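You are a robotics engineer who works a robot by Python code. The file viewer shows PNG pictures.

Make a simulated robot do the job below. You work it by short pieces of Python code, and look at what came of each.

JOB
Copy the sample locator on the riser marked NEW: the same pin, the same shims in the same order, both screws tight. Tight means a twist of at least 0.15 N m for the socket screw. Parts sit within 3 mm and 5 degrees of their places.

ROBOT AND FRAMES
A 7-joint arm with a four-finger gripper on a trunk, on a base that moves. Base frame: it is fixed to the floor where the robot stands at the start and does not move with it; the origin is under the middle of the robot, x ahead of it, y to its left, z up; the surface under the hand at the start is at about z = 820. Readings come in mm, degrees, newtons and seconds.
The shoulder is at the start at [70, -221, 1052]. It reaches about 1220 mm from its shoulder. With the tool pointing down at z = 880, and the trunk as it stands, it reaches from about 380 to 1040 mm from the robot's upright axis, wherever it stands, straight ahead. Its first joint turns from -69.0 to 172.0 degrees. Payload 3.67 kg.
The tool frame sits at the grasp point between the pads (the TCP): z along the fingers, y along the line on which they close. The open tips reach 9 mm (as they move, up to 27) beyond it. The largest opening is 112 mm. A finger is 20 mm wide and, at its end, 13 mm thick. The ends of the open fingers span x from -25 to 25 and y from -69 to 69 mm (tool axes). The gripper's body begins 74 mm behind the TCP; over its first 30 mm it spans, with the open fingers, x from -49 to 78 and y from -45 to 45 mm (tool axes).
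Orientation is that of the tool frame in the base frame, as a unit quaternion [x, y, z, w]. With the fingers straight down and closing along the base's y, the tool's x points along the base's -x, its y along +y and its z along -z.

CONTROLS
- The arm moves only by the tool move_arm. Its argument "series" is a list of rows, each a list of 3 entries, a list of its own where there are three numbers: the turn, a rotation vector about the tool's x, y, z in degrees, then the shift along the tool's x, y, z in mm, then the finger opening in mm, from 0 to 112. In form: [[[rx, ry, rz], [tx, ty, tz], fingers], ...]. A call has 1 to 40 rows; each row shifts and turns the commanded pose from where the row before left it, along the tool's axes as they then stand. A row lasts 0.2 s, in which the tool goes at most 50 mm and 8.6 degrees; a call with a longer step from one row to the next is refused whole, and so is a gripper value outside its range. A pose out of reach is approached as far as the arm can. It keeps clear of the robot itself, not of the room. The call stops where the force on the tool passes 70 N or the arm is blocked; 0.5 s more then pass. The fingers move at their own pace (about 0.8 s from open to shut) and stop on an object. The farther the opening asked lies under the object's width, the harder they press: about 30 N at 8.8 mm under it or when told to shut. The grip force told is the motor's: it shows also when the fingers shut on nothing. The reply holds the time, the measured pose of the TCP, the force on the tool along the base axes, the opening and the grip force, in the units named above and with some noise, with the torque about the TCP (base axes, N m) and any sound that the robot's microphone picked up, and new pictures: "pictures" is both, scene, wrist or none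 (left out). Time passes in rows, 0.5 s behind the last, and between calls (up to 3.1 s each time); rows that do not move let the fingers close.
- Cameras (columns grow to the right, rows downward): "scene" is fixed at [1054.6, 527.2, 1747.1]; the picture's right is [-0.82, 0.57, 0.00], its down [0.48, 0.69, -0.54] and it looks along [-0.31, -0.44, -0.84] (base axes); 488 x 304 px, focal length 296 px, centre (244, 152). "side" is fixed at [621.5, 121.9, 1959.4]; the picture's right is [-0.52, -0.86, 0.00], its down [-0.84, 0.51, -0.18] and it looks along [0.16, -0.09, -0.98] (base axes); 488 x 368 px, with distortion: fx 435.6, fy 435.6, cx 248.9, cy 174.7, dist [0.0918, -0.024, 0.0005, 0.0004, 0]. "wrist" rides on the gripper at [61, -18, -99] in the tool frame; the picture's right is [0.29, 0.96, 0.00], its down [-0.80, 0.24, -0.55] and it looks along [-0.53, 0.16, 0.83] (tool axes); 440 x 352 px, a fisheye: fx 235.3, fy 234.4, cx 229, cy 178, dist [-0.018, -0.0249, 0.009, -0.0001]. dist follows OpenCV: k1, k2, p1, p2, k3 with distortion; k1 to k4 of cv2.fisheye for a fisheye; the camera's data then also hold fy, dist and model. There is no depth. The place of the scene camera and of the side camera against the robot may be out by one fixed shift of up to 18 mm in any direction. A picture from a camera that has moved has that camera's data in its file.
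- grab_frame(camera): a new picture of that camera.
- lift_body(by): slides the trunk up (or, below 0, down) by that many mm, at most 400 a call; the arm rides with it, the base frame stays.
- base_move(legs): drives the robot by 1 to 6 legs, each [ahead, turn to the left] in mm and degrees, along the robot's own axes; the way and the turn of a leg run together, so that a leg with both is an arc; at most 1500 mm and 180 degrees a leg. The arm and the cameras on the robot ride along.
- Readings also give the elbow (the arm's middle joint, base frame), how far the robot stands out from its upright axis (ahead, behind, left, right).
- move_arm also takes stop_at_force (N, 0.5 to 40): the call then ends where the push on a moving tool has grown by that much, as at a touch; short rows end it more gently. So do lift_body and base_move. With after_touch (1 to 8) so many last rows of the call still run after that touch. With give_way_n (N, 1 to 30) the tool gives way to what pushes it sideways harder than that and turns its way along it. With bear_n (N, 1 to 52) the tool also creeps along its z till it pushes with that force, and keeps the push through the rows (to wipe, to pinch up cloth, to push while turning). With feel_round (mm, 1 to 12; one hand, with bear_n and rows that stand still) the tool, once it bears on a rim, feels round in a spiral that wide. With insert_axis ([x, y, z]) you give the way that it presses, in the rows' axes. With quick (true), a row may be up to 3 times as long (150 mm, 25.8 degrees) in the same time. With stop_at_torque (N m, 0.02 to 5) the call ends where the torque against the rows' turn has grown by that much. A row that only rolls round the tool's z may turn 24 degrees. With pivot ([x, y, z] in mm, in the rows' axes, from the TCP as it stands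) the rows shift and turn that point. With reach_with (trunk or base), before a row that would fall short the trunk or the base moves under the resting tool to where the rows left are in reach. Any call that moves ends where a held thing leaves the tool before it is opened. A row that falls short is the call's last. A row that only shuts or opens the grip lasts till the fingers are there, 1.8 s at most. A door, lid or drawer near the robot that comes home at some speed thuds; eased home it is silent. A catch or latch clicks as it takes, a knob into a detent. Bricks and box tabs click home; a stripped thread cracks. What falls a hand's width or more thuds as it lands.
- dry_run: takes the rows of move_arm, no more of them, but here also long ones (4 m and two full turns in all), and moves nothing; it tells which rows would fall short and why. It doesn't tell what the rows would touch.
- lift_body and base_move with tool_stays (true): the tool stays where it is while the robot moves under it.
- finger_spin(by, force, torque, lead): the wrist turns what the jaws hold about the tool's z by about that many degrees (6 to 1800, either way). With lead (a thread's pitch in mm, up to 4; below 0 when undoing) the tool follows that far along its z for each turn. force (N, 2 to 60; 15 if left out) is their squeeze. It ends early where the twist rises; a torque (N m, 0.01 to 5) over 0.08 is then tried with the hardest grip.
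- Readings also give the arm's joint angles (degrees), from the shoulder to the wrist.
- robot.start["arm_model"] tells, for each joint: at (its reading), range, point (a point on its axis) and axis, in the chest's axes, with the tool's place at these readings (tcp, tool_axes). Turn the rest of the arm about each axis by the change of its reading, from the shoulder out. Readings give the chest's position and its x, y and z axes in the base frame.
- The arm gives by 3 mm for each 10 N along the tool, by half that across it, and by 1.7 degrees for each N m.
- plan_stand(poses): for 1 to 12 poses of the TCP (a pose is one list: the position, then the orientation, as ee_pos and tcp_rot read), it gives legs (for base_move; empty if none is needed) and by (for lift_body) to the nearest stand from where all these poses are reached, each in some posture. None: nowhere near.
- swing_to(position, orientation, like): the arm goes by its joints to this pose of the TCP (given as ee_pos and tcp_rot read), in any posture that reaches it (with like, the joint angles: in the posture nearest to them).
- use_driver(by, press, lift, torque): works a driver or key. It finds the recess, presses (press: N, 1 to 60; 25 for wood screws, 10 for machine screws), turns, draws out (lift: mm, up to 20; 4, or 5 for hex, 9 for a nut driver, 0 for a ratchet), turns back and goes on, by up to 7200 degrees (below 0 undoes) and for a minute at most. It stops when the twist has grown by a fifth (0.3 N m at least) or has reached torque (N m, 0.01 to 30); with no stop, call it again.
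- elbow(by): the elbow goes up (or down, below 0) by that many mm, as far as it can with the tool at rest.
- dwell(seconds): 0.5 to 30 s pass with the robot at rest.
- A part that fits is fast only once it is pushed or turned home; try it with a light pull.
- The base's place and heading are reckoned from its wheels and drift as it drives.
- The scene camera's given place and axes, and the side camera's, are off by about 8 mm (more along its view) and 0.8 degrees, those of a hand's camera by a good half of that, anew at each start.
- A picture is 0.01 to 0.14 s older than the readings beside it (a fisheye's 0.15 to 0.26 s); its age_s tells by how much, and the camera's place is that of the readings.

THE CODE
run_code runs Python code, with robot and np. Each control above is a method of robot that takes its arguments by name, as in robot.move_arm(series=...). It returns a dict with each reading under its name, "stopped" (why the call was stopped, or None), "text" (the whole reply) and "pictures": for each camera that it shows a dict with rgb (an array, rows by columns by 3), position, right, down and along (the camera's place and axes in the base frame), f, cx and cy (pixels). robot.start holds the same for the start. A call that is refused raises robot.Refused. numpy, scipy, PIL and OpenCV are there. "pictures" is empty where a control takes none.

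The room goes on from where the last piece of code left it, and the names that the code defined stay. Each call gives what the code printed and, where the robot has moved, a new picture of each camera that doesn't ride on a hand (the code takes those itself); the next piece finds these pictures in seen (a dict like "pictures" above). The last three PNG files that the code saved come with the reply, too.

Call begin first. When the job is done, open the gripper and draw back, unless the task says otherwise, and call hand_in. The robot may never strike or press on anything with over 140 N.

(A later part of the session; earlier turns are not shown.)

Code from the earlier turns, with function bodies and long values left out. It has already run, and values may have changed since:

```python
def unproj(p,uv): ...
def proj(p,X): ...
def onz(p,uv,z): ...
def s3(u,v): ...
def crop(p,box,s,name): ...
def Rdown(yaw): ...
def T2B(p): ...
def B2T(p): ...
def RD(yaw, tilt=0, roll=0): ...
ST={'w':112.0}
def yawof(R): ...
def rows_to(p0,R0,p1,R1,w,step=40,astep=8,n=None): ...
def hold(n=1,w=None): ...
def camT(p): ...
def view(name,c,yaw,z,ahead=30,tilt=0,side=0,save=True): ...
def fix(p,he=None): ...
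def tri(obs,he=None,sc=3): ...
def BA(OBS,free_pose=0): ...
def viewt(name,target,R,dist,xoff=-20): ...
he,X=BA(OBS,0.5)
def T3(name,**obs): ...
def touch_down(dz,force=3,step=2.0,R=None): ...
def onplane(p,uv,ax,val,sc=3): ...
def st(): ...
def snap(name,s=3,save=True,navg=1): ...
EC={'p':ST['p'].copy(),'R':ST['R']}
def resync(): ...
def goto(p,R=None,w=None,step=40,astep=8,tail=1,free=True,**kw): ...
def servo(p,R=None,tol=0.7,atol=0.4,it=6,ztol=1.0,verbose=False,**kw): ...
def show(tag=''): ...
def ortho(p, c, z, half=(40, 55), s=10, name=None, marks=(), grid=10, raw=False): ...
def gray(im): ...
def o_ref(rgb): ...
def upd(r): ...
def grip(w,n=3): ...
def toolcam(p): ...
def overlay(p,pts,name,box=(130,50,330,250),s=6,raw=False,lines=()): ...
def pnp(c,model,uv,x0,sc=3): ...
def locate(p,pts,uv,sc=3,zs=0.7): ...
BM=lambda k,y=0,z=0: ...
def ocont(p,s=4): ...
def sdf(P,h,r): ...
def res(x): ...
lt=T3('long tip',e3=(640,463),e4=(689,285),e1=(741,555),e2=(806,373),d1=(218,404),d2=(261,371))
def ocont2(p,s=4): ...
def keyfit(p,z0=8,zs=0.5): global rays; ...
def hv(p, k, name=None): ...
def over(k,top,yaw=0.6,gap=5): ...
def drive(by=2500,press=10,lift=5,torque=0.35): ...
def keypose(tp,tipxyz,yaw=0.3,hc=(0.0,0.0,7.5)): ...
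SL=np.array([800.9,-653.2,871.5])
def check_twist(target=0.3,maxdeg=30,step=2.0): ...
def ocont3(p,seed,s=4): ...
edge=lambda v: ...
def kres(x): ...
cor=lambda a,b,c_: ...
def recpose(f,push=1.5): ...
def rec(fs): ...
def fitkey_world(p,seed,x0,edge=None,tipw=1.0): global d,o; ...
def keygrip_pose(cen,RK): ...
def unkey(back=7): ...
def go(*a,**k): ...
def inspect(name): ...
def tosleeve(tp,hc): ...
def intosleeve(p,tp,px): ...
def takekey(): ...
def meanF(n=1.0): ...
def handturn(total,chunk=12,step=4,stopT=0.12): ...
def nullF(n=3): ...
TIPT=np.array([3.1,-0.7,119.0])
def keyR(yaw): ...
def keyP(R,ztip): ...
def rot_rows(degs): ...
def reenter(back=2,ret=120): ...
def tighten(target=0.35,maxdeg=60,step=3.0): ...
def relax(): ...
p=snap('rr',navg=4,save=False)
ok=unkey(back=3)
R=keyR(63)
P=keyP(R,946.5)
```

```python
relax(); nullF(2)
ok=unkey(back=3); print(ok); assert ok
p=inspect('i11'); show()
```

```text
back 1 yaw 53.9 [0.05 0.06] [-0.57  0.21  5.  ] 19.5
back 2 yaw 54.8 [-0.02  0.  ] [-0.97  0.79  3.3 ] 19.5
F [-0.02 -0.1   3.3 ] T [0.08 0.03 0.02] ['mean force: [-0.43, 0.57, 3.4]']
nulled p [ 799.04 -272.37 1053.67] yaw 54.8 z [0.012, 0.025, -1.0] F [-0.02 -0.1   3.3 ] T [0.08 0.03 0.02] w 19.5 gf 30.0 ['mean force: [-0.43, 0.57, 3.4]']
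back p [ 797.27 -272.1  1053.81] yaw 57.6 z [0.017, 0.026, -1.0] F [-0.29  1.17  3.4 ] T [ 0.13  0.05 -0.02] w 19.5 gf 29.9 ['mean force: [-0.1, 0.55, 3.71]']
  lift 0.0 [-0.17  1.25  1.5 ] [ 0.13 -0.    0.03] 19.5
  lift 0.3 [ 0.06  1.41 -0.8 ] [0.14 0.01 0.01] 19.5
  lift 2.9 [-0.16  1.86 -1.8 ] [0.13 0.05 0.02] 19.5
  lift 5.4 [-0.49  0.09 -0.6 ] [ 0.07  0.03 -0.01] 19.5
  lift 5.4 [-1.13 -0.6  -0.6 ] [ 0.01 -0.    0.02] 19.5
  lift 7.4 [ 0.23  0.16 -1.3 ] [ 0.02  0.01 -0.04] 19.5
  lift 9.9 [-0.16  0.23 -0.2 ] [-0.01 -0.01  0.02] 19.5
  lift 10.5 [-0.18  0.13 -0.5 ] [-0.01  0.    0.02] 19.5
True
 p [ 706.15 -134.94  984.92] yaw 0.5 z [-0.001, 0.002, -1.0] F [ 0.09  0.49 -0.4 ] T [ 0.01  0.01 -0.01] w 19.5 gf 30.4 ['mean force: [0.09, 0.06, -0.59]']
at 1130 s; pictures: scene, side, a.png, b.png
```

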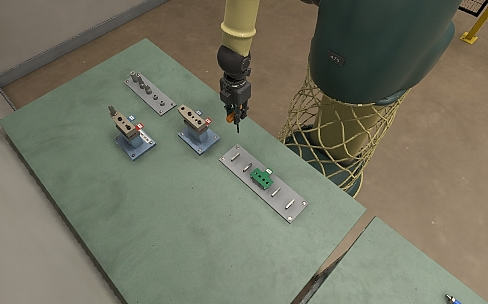

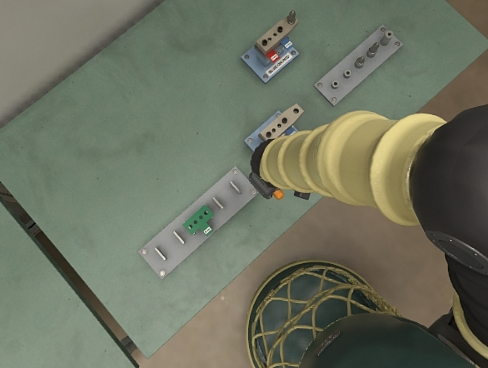

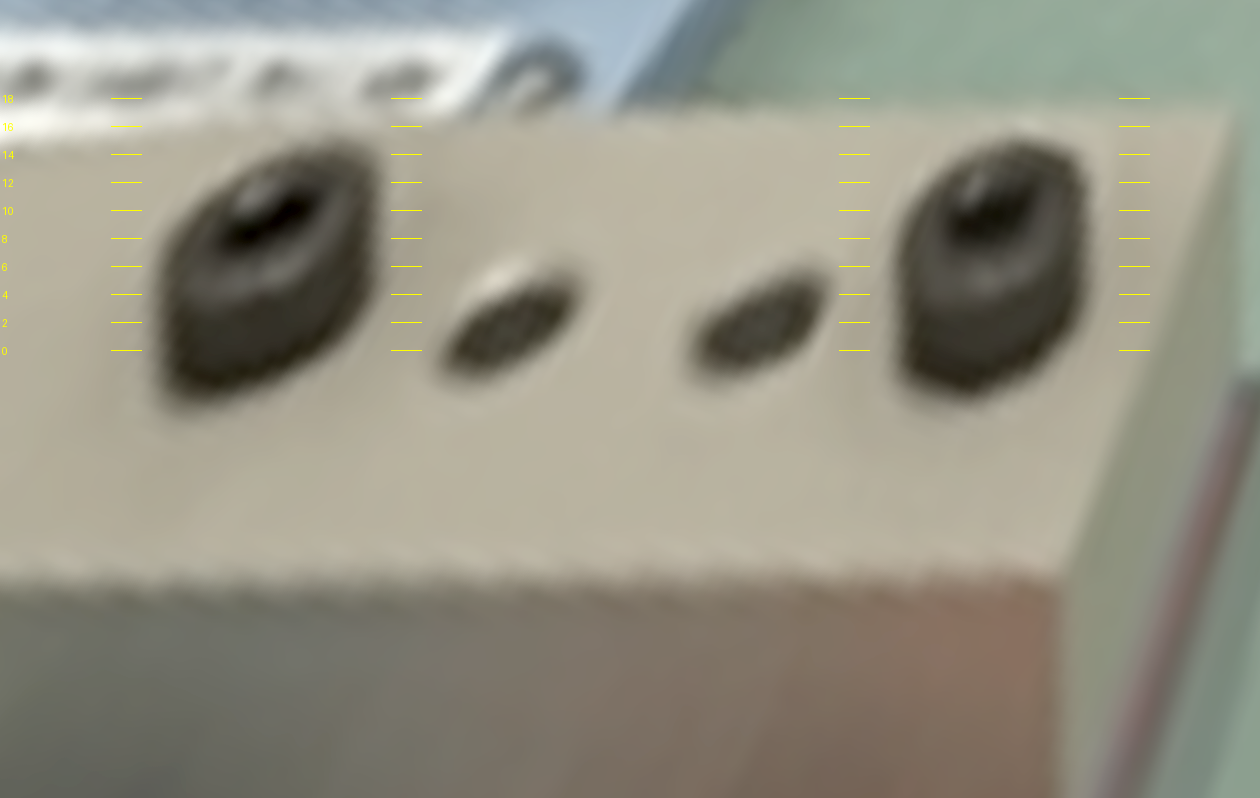

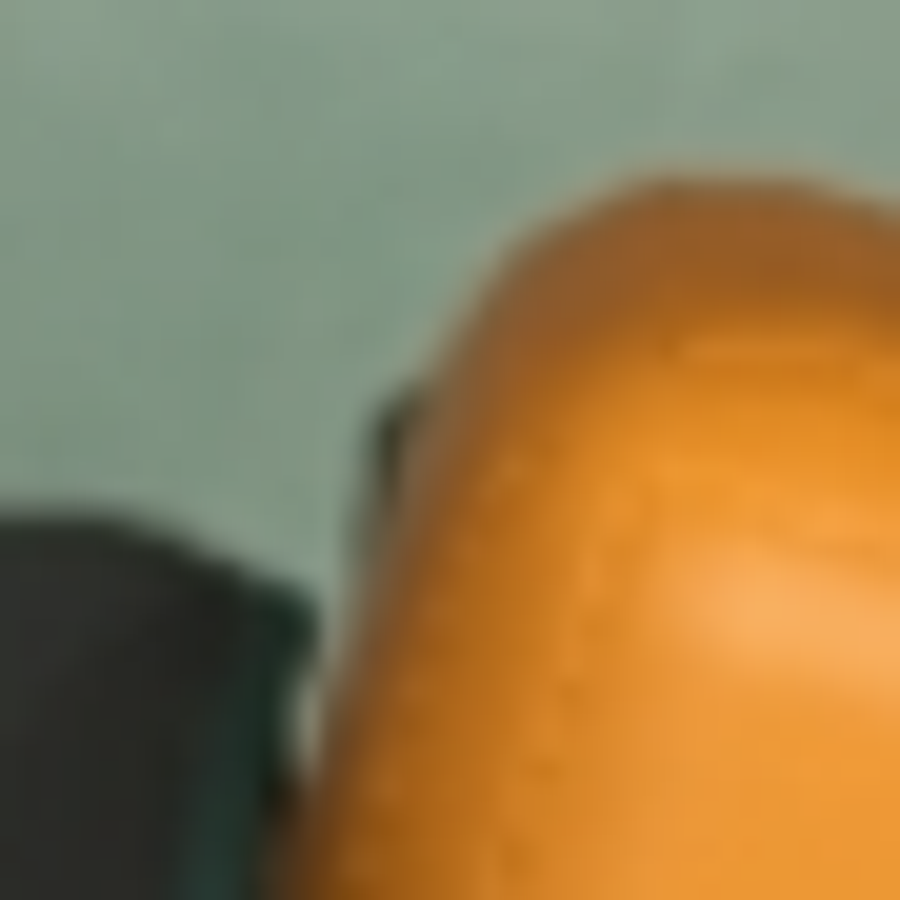

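```python
tp=np.array([2.5,-0.4,119.0]); hc=np.array([0,0,7.5])
p=tosleeve(tp,hc)
```

```text
[ 800.73 -653.23  996.53]
 p [ 800.7  -653.26  996.95] yaw 0.1 z [0.023, 0.005, -1.0] F [-0.63  0.42 -0.7 ] T [ 0.02 -0.   -0.01] w 19.5 gf 29.5 ['mean force: [-0.36, -0.19, -1.04]']
at 1140 s; pictures: scene, side, b.png, a.png
```

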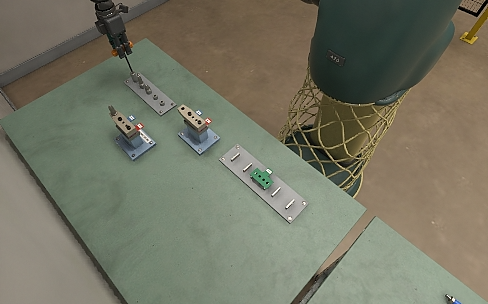

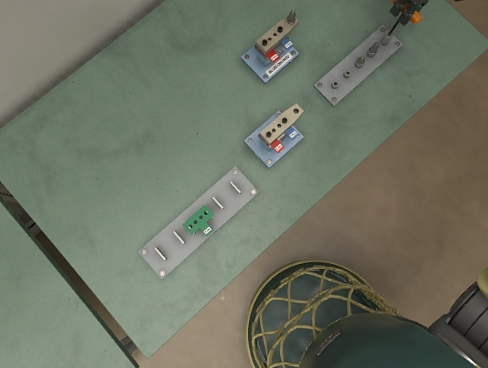

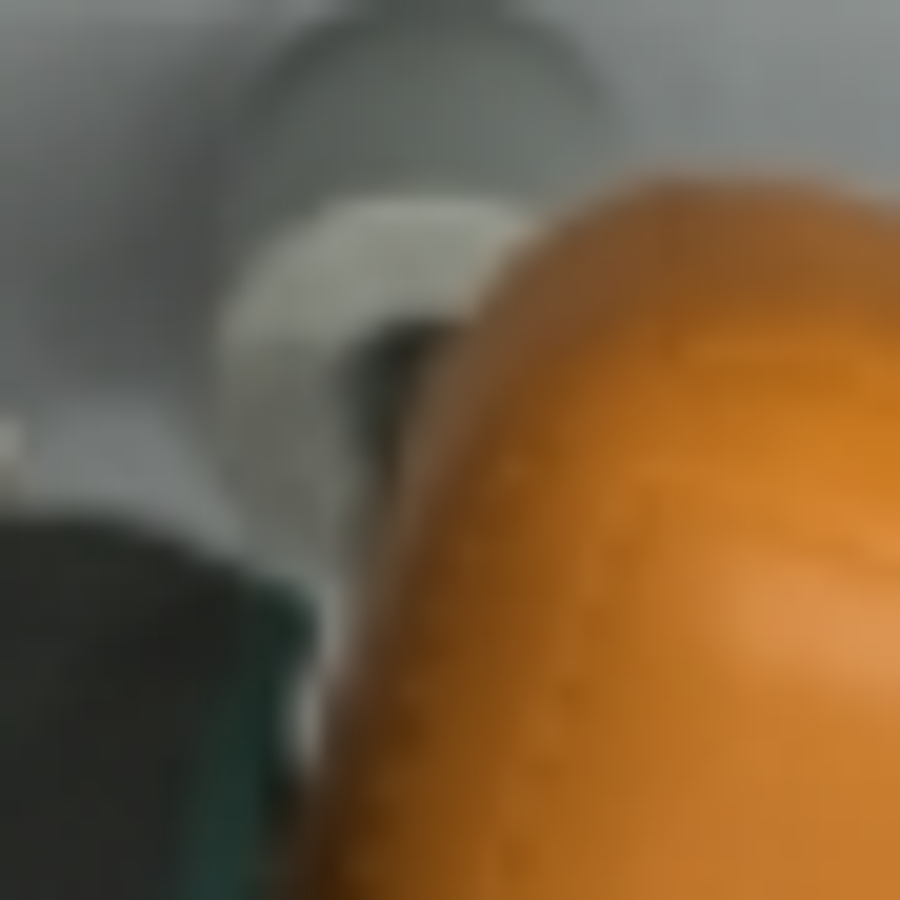

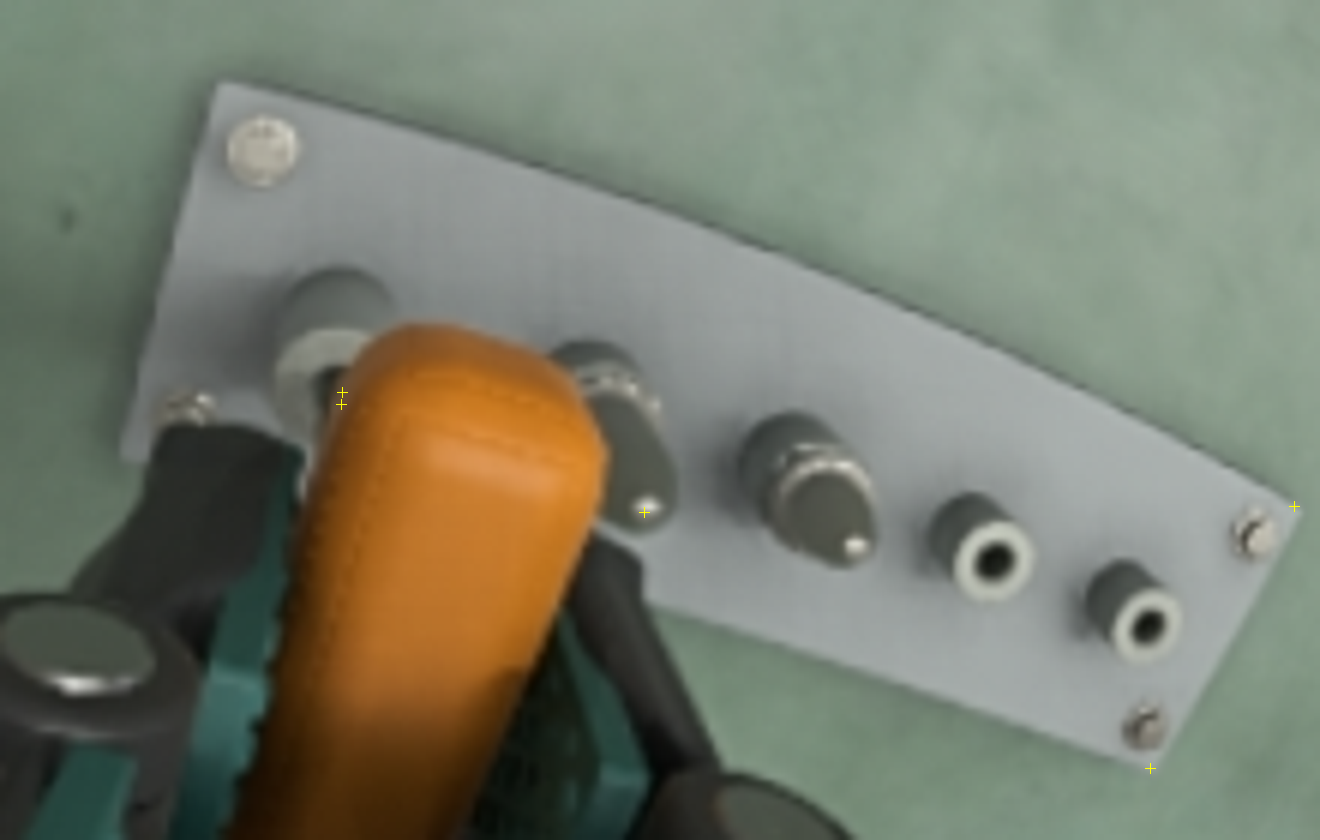

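```python
ok=intosleeve(p,tp,(225.65,104.65)); print(ok)
```

```text
[ 800.81 -654.1   871.5 ] [ 800.45 -653.52  877.97]
 p [ 802.04 -653.59  982.11] yaw 0.2 z [0.022, 0.003, -1.0] F [ 0.06 -0.21 -1.6 ] T [ 0.03 -0.01  0.02] w 19.5 gf 29.1 []
 p [ 801.84 -653.35  944.48] yaw 0.1 z [0.02, 0.002, -1.0] F [-0.38 -0.95 -0.3 ] T [-0.05  0.07 -0.02] w 19.5 gf 29.7 []
True
at 1148 s; pictures: scene, side
```

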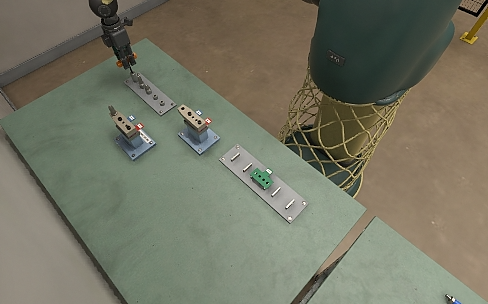

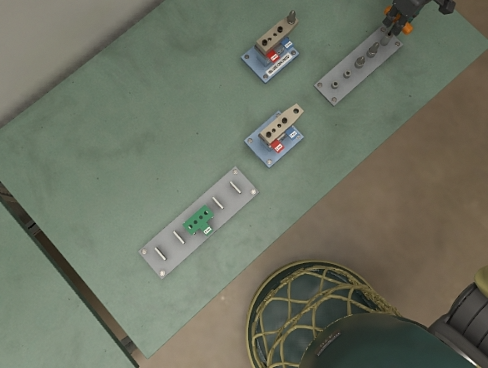

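```python
goto(EC['p']-[0,0,4],EC['R'],step=0.8,stop_at_force=2,free=False,tail=2); show('bottom')
grip(38); resync(); show('open')
go([801.3,-653.3,1000],RD(0.3),step=5,stop_at_force=4,free=False); show()
go([801.3,-620,1010],RD(45),step=10); go([801.3,-603.7,1000],RD(90.3),w=36,step=10,tail=3); show(); print([l for l in ST['r']['text'].split('\n') if 'joint' in l])
p=snap('pin0',navg=4)
overlay(p,[lt,[lt[0],lt[1],843],SL],'a.png',box=(120,30,340,206),s=5)
```

```text
STOPPED stopped in row 4: the force on the tool changed by as much as was asked; the commanded pose now lies on the row's line, as far along as the tool got []
bottom p [ 801.14 -652.79  945.28] yaw 0.1 z [0.023, 0.004, -1.0] F [ 0.36 -0.78 -0.2 ] T [-0.03  0.03  0.  ] w 19.5 gf 29.5 ["stopped in row 4: the force on the tool changed by as much as was asked; the commanded pose now lies on the row's line, as far along as the tool got"]
open p [ 802.02 -652.62  944.47] yaw 0.1 z [0.021, 0.003, -1.0] F [-0.58 -0.4  -0.1 ] T [ 0.01 -0.02 -0.07] w 37.6 gf 0.0 ['mean force: [-0.09, -0.42, -0.12]']
 p [ 801.3  -654.54  999.73] yaw 0.6 z [0.004, -0.0, -1.0] F [-0.32 -0.65 -0.2 ] T [0.02 0.01 0.02] w 37.6 gf 0.0 []
 p [ 801.48 -603.61 1000.  ] yaw 90.6 z [0.004, -0.001, -1.0] F [ 0.43 -0.99  0.2 ] T [ 0.    0.02 -0.02] w 35.7 gf 0.1 ['mean force: [0.01, 0.05, -0.12]']
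['joint angles: [158.0, 43.8, -15.6, 107.9, -47.8, -44.4, -88.2]', "joints allow a turn about the tool's z of: [350.0, -100.0]"]
at 1157 s; pictures: scene, side, pin0.png, a.png
```

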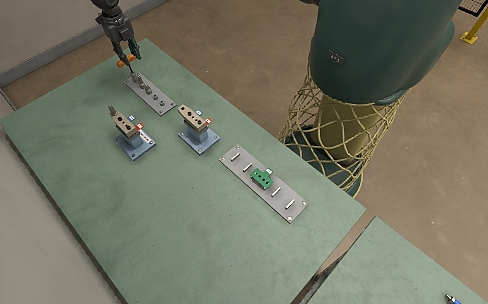

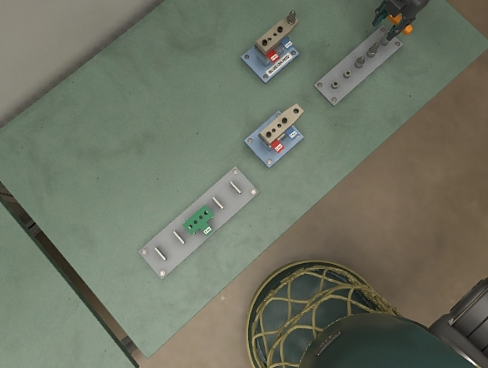

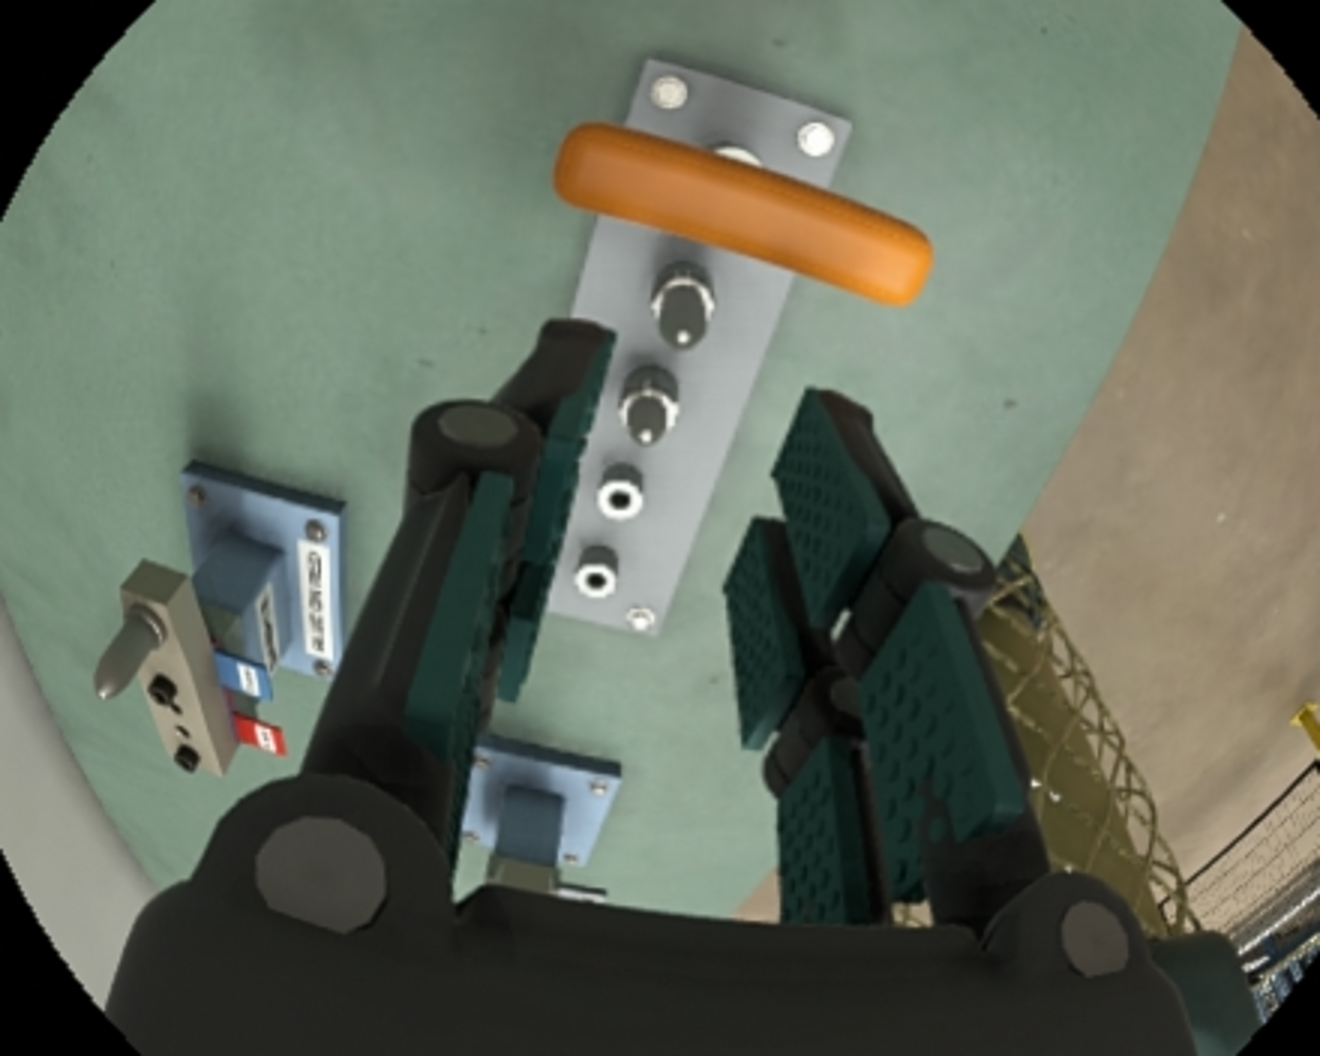

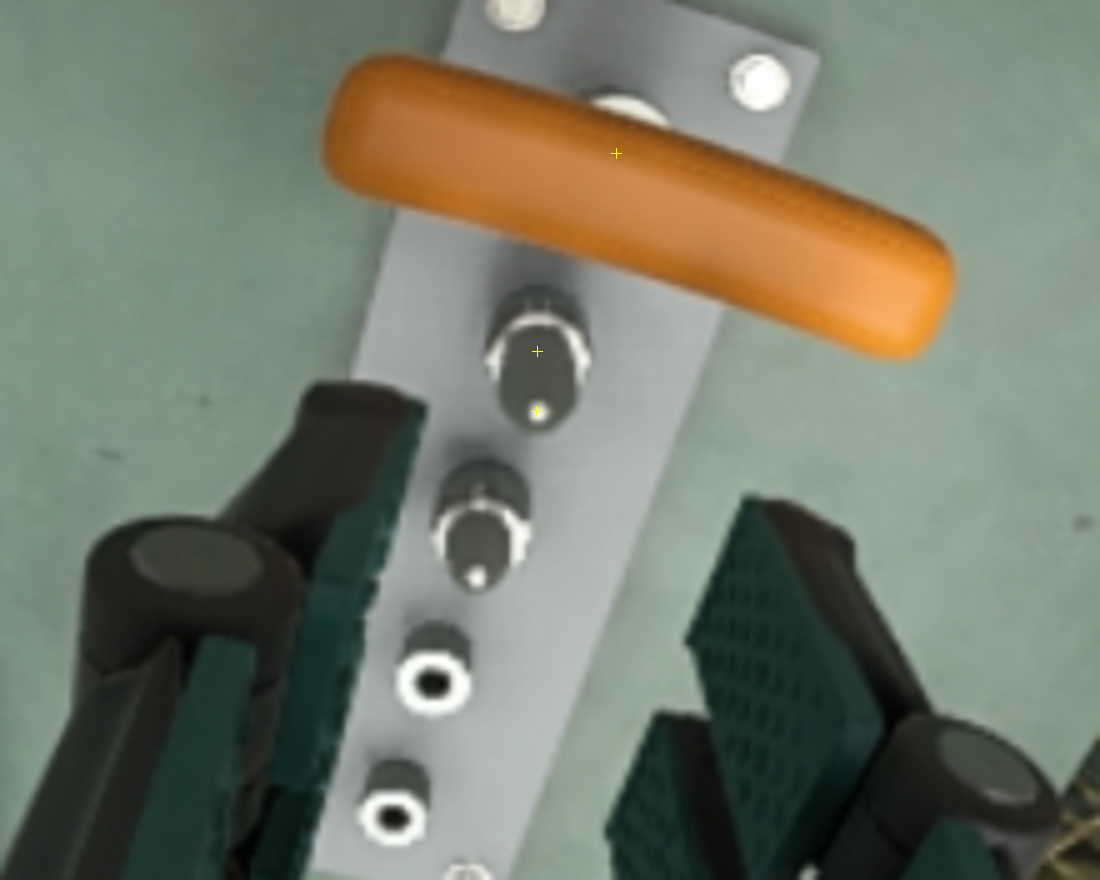

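```python
R=RD(90.3)
off=R.apply([-0.5,0,0]); G=np.array([lt[0],lt[1],881.0])-off; print(lt,G)
go(G+[0,0,40],R,w=34,step=8,stop_at_force=4); servo(G+[0,0,40],R); show()
p=snap('pin1',navg=3,save=False); overlay(p,[lt,[lt[0],lt[1],843]],'a.png',box=(150,50,330,230),s=5)
go(G+[0,0,12],R,step=3,stop_at_force=3); go(G,R,step=1.5,stop_at_force=3); servo(G,R,tol=0.5); show()
p=snap('pin2',navg=3); overlay(p,[lt,[lt[0],lt[1],843],[lt[0],lt[1],855],[lt[0],lt[1],870]],'b.png',box=(150,70,330,250),s=5)
```

```text
[ 800.75 -603.76  886.33] [ 800.75 -604.26  881.  ]
 p [ 800.35 -604.76  921.06] yaw 90.6 z [0.002, -0.001, -1.0] F [-0.27 -1.47  0.3 ] T [ 0.01 -0.03 -0.01] w 34.5 gf 0.1 []
 p [ 800.56 -604.39  881.53] yaw 90.6 z [0.001, 0.001, -1.0] F [-0.11 -0.59  0.6 ] T [ 0.02 -0.   -0.03] w 34.5 gf 0.1 ['mean force: [0.13, -0.43, 0.13]']
at 1167 s; pictures: scene, side, a.png, pin2.png, b.png
```

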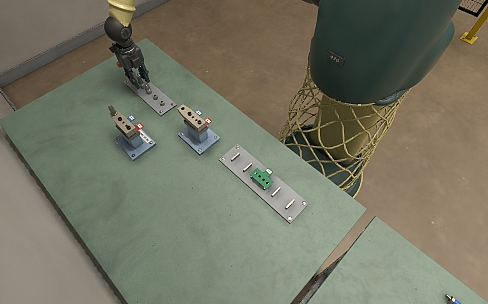

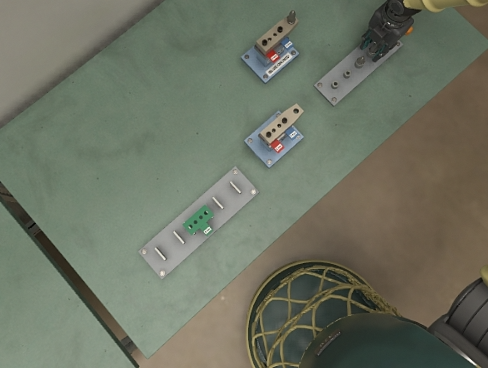

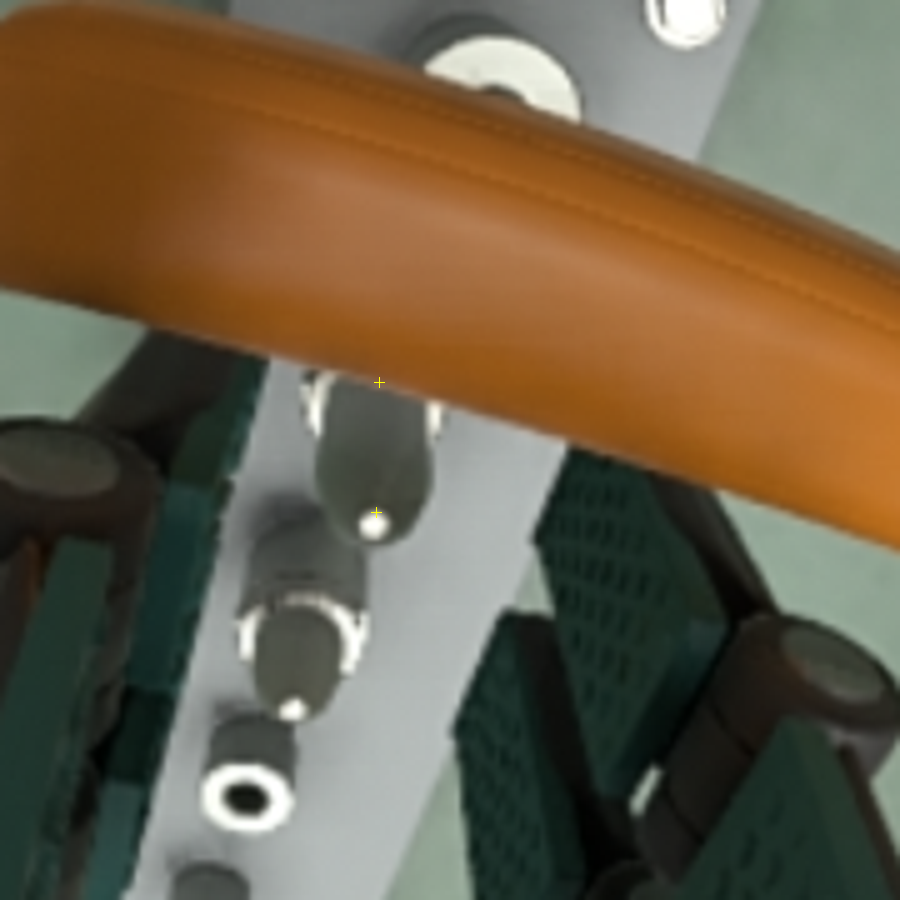

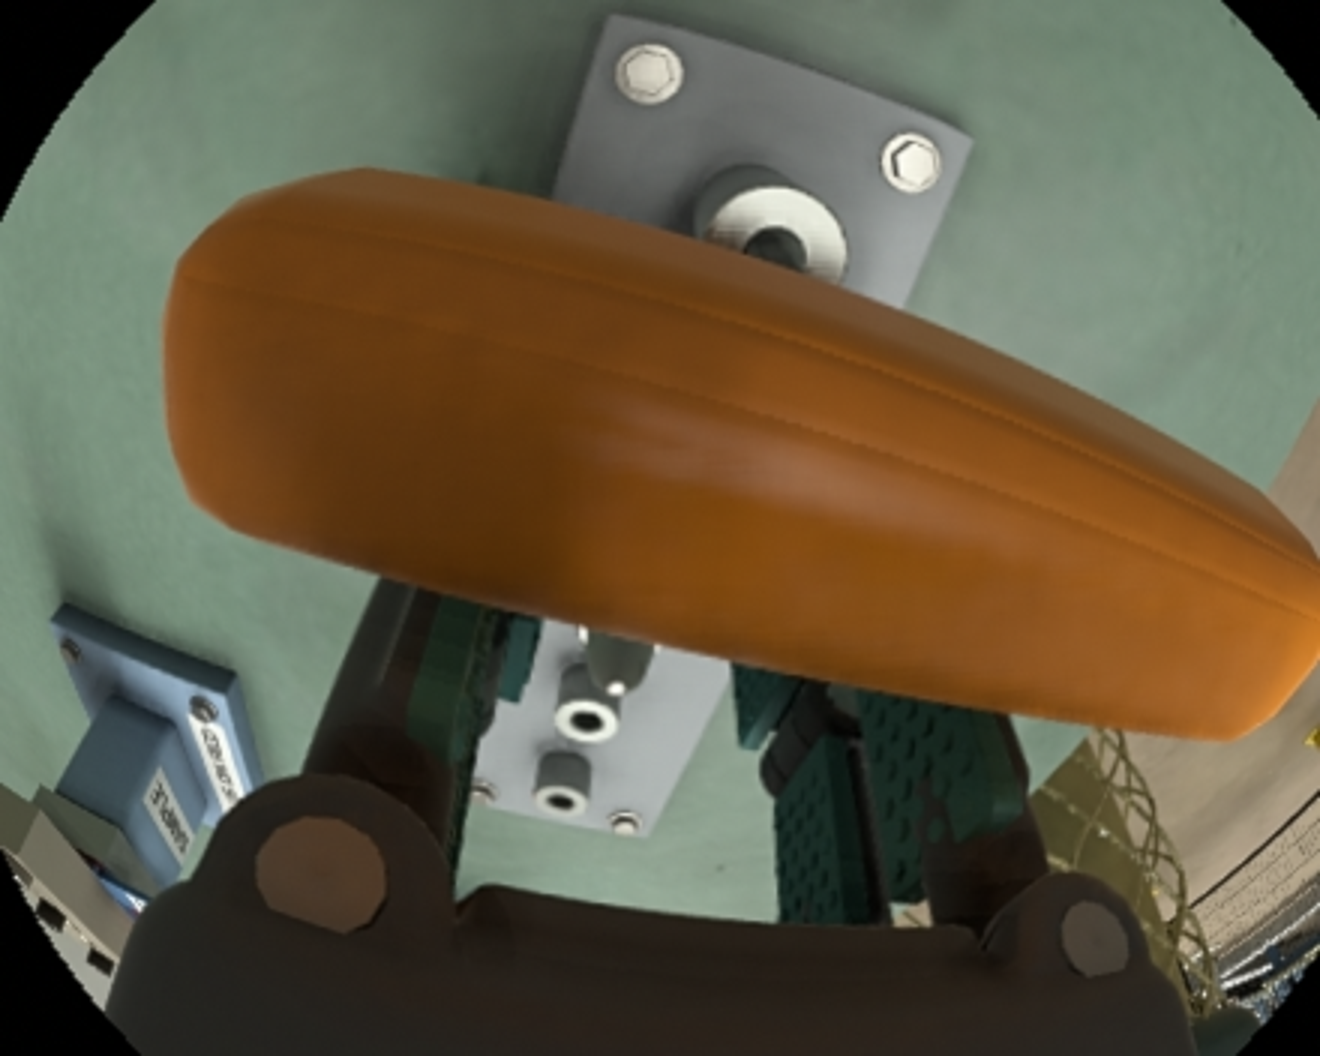

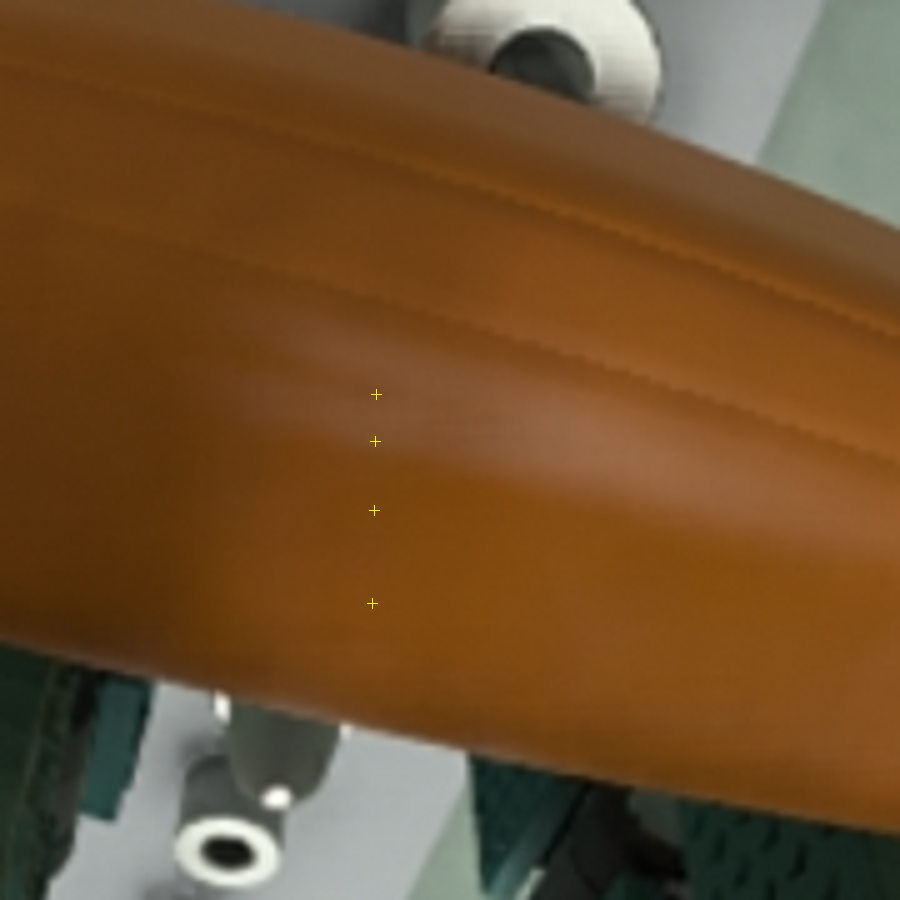

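```python
G2=G+[0,0.6,-0.5]; go(G2,R,step=1,stop_at_force=3); servo(G2,R,tol=0.5); show()
grip(20); show('20'); grip(14); show('14'); grip(0,5); show('0')
ZG=ST['p'][2]
resync(); nullF(2)
print(ST['p'],ZG)
```

```text
p [ 800.47 -603.74  881.26] yaw 90.2 z [-0.002, -0.001, -1.0] F [0.64 0.19 0.8 ] T [0.02 0.03 0.01] w 34.5 gf 0.1 ['mean force: [-0.05, 0.2, -0.13]']
20 p [ 801.37 -604.29  880.41] yaw 90.3 z [-0.003, -0.0, -1.0] F [ 0.47 -0.19  0.4 ] T [-0.    0.05 -0.01] w 20.4 gf 0.1 ['mean force: [0.2, 0.05, -0.05]']
14 p [ 800.96 -604.23  880.78] yaw 90.3 z [-0.003, 0.0, -1.0] F [ 0.65 -0.32 -0.1 ] T [0.02 0.02 0.  ] w 13.4 gf 0.0 ['mean force: [0.08, -0.02, 0.07]']
0 p [ 800.53 -603.26  880.63] yaw 90.2 z [-0.002, -0.0, -1.0] F [0.35 0.24 0.9 ] T [ 0.02 -0.01  0.01] w 11.6 gf 30.1 ['mean force: [0.18, 0.29, 0.71]']
F [0.98 0.33 1.6 ] T [0.   0.01 0.  ] ['mean force: [0.31, -0.09, 0.99]']
F [-0.64 -0.19  0.1 ] T [-0.02  0.06  0.01] ['mean force: [-0.82, -0.59, -0.06]']
nulled p [ 801.85 -604.43  880.37] yaw 90.3 z [-0.003, 0.001, -1.0] F [-0.64 -0.19  0.1 ] T [-0.02  0.06  0.01] w 11.6 gf 29.0 ['mean force: [-0.82, -0.59, -0.06]']
[ 801.85 -604.43  880.37] 880.633155353745
at 1176 s; pictures: scene, side
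```

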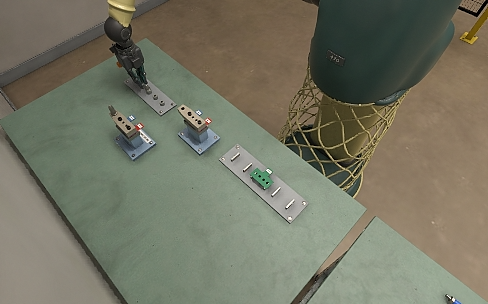

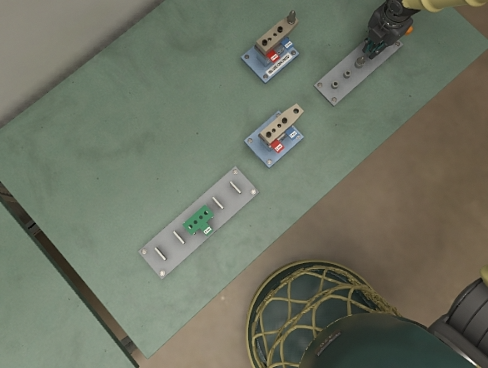

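```python
P=np.array([801.1,-604.0,880.6])
for dz in (4,10,18,28,40):
    r=goto(P+[0,0,dz],R,step=1.5,stop_at_force=8,free=False,tail=1); show(str(dz))
    if r['stopped']: break
if not r['stopped']:
    go(P+[0,0,140],R,step=8,stop_at_force=5,tail=3); show()
    p=snap('pin3',navg=4); crop(p,(190,100,270,210),9,'b.png')
```

```text
4 p [ 800.18 -604.04  883.47] yaw 90.2 z [-0.007, 0.003, -1.0] F [-1.62  1.11 -0.5 ] T [0.06 0.06 0.02] w 11.6 gf 29.5 []
10 p [ 800.93 -604.11  889.23] yaw 90.2 z [-0.007, 0.002, -1.0] F [-2.52  2.3  -2.5 ] T [ 0.12  0.13 -0.04] w 11.6 gf 30.1 []
18 p [ 801.99 -605.01  897.78] yaw 90.2 z [-0.002, 0.002, -1.0] F [-0.12  0.43 -0.7 ] T [ 0.03 -0.03  0.03] w 11.6 gf 29.8 []
28 p [ 801.24 -604.32  906.45] yaw 90.2 z [-0.003, 0.002, -1.0] F [-0.11 -0.59  0.2 ] T [-0.    0.03  0.01] w 11.6 gf 29.7 []
40 p [ 801.24 -603.99  919.4 ] yaw 90.3 z [-0.003, 0.001, -1.0] F [ 0.21  0.06 -1.1 ] T [-0.03  0.01  0.  ] w 11.6 gf 29.9 []
 p [ 801.36 -603.95 1019.51] yaw 90.3 z [-0.003, 0.003, -1.0] F [ 0.39 -0.07  0.1 ] T [-0.02 -0.03  0.01] w 11.6 gf 30.3 ['mean force: [-0.15, 0.07, -0.69]']
at 1188 s; pictures: scene, side, pin3.png, b.png
```

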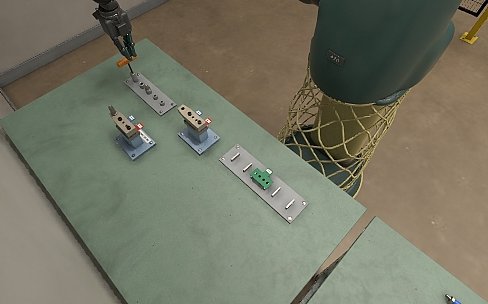

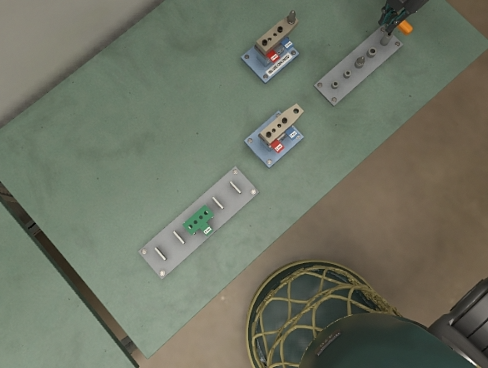

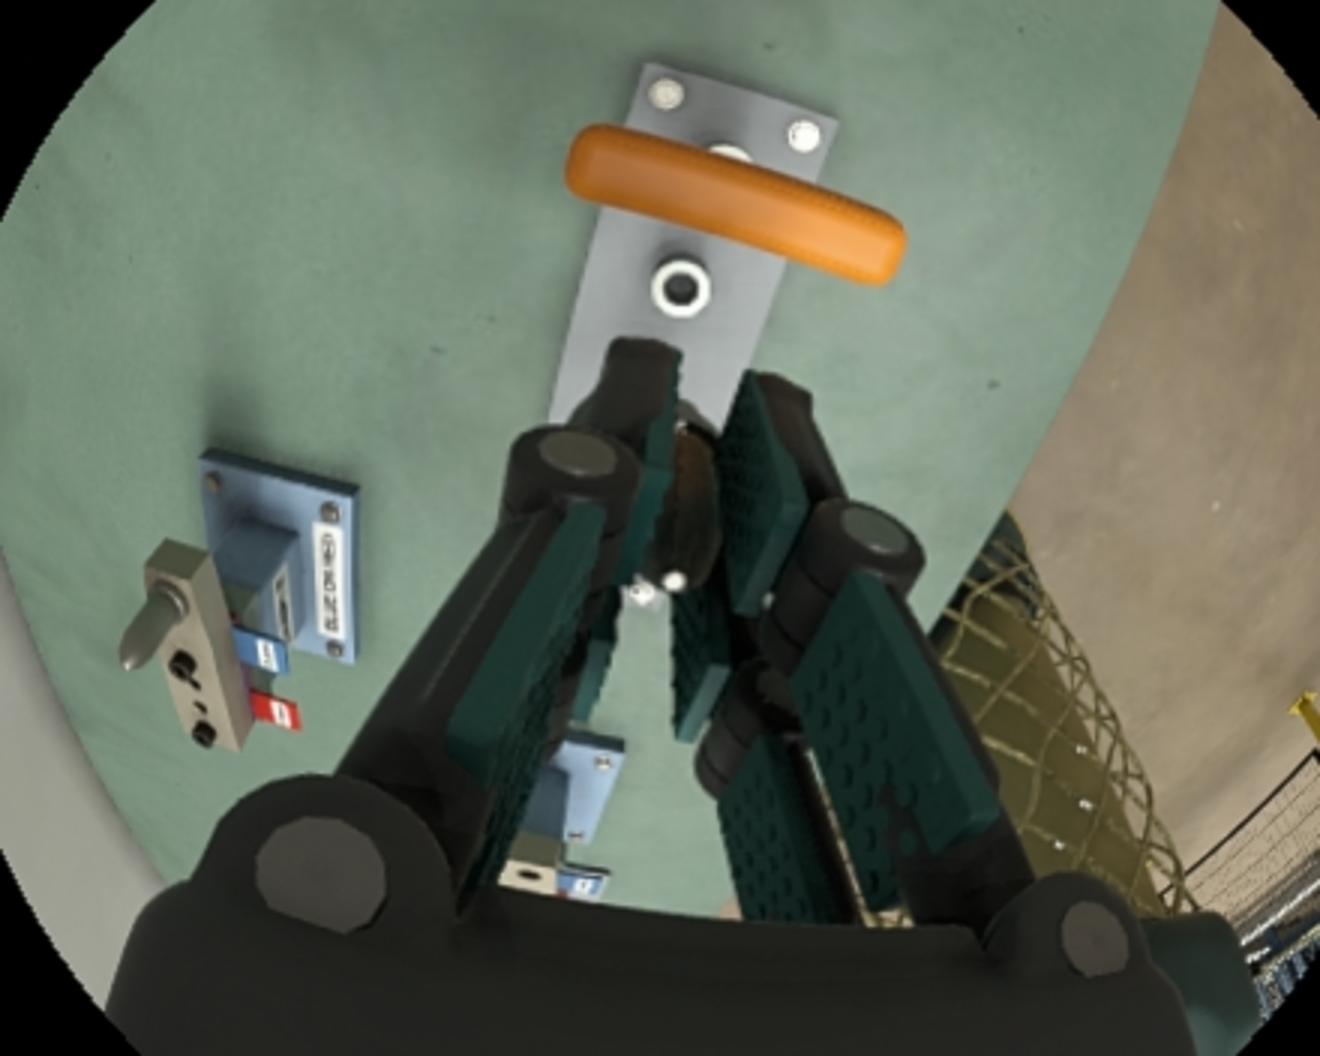

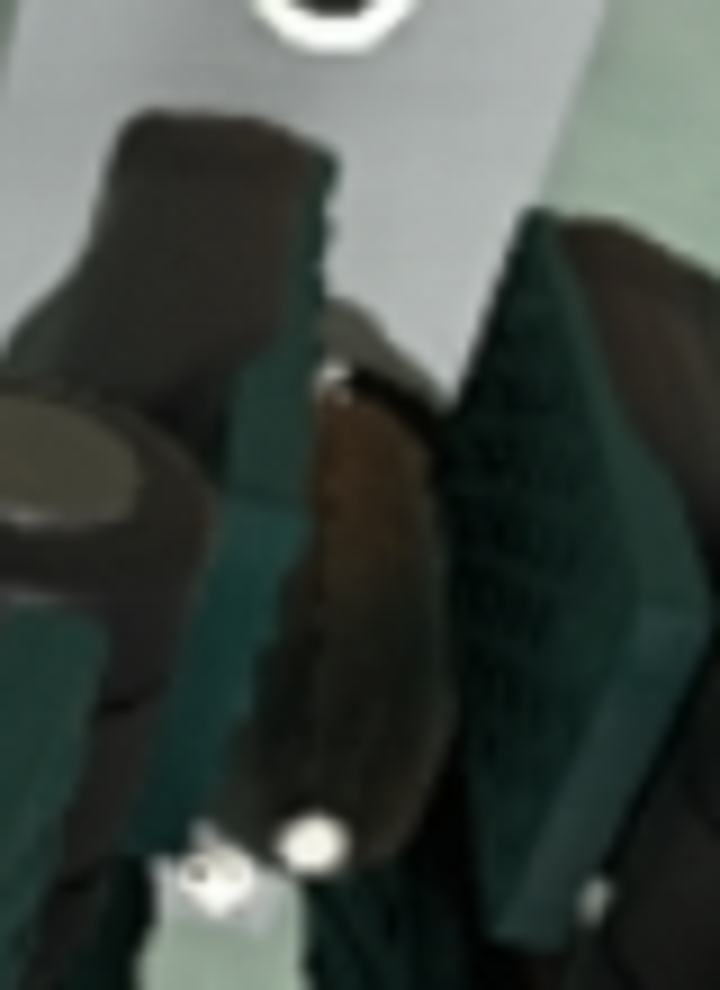

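```python
tc=toolcam(p); print(onplane(tc,[(224.2,193.2)],2,-5.7,sc=1),onplane(tc,[(224.2,193.2)],2,-7,sc=1))
# sleeve mouth as seen from here
q=fix(p); print('sleeve',onplane(q,[(681,288)],2,840),onplane(q,[(681,288)],2,843))
H=BM(-64); print(H)
R=RD(90.6)
go([800,-450,1060],R,step=25); go([H[0],H[1]+14,1040],R,step=20,tail=3); show()
p1=snap('h1',navg=4,save=False); overlay(p1,[H,BM(-26)+[0,0,8.3],X['a'],X['b']],'a.png',box=(150,30,330,180),s=6)
go([H[0],H[1]+22,1012],R,step=6,stop_at_force=3,tail=3); show()
p2=snap('h2',navg=4,save=False); overlay(p2,[H,BM(-26)+[0,0,8.3],X['a'],X['b']],'b.png',box=(150,30,330,180),s=6)
```

```text
[[-1.83  0.31 -5.7 ]] [[-0.84  0.04 -7.  ]]
sleeve [[ 799.86 -601.8   840.  ]] [[ 800.09 -602.54  843.  ]]
[ 798.65 -311.    933.6 ]
 p [ 799.65 -295.01 1040.12] yaw 90.7 z [0.003, 0.001, -1.0] F [-0.28  0.66 -0.7 ] T [ 0.01 -0.01 -0.02] w 11.6 gf 29.4 ['mean force: [0.04, -0.24, -0.36]']
 p [ 798.12 -289.76 1011.21] yaw 90.7 z [0.004, 0.001, -1.0] F [-0.83  0.46 -1.3 ] T [0.   0.01 0.02] w 11.6 gf 29.9 ['mean force: [0.19, 0.16, -0.89]']
at 1195 s; pictures: scene, side, a.png, b.png
```

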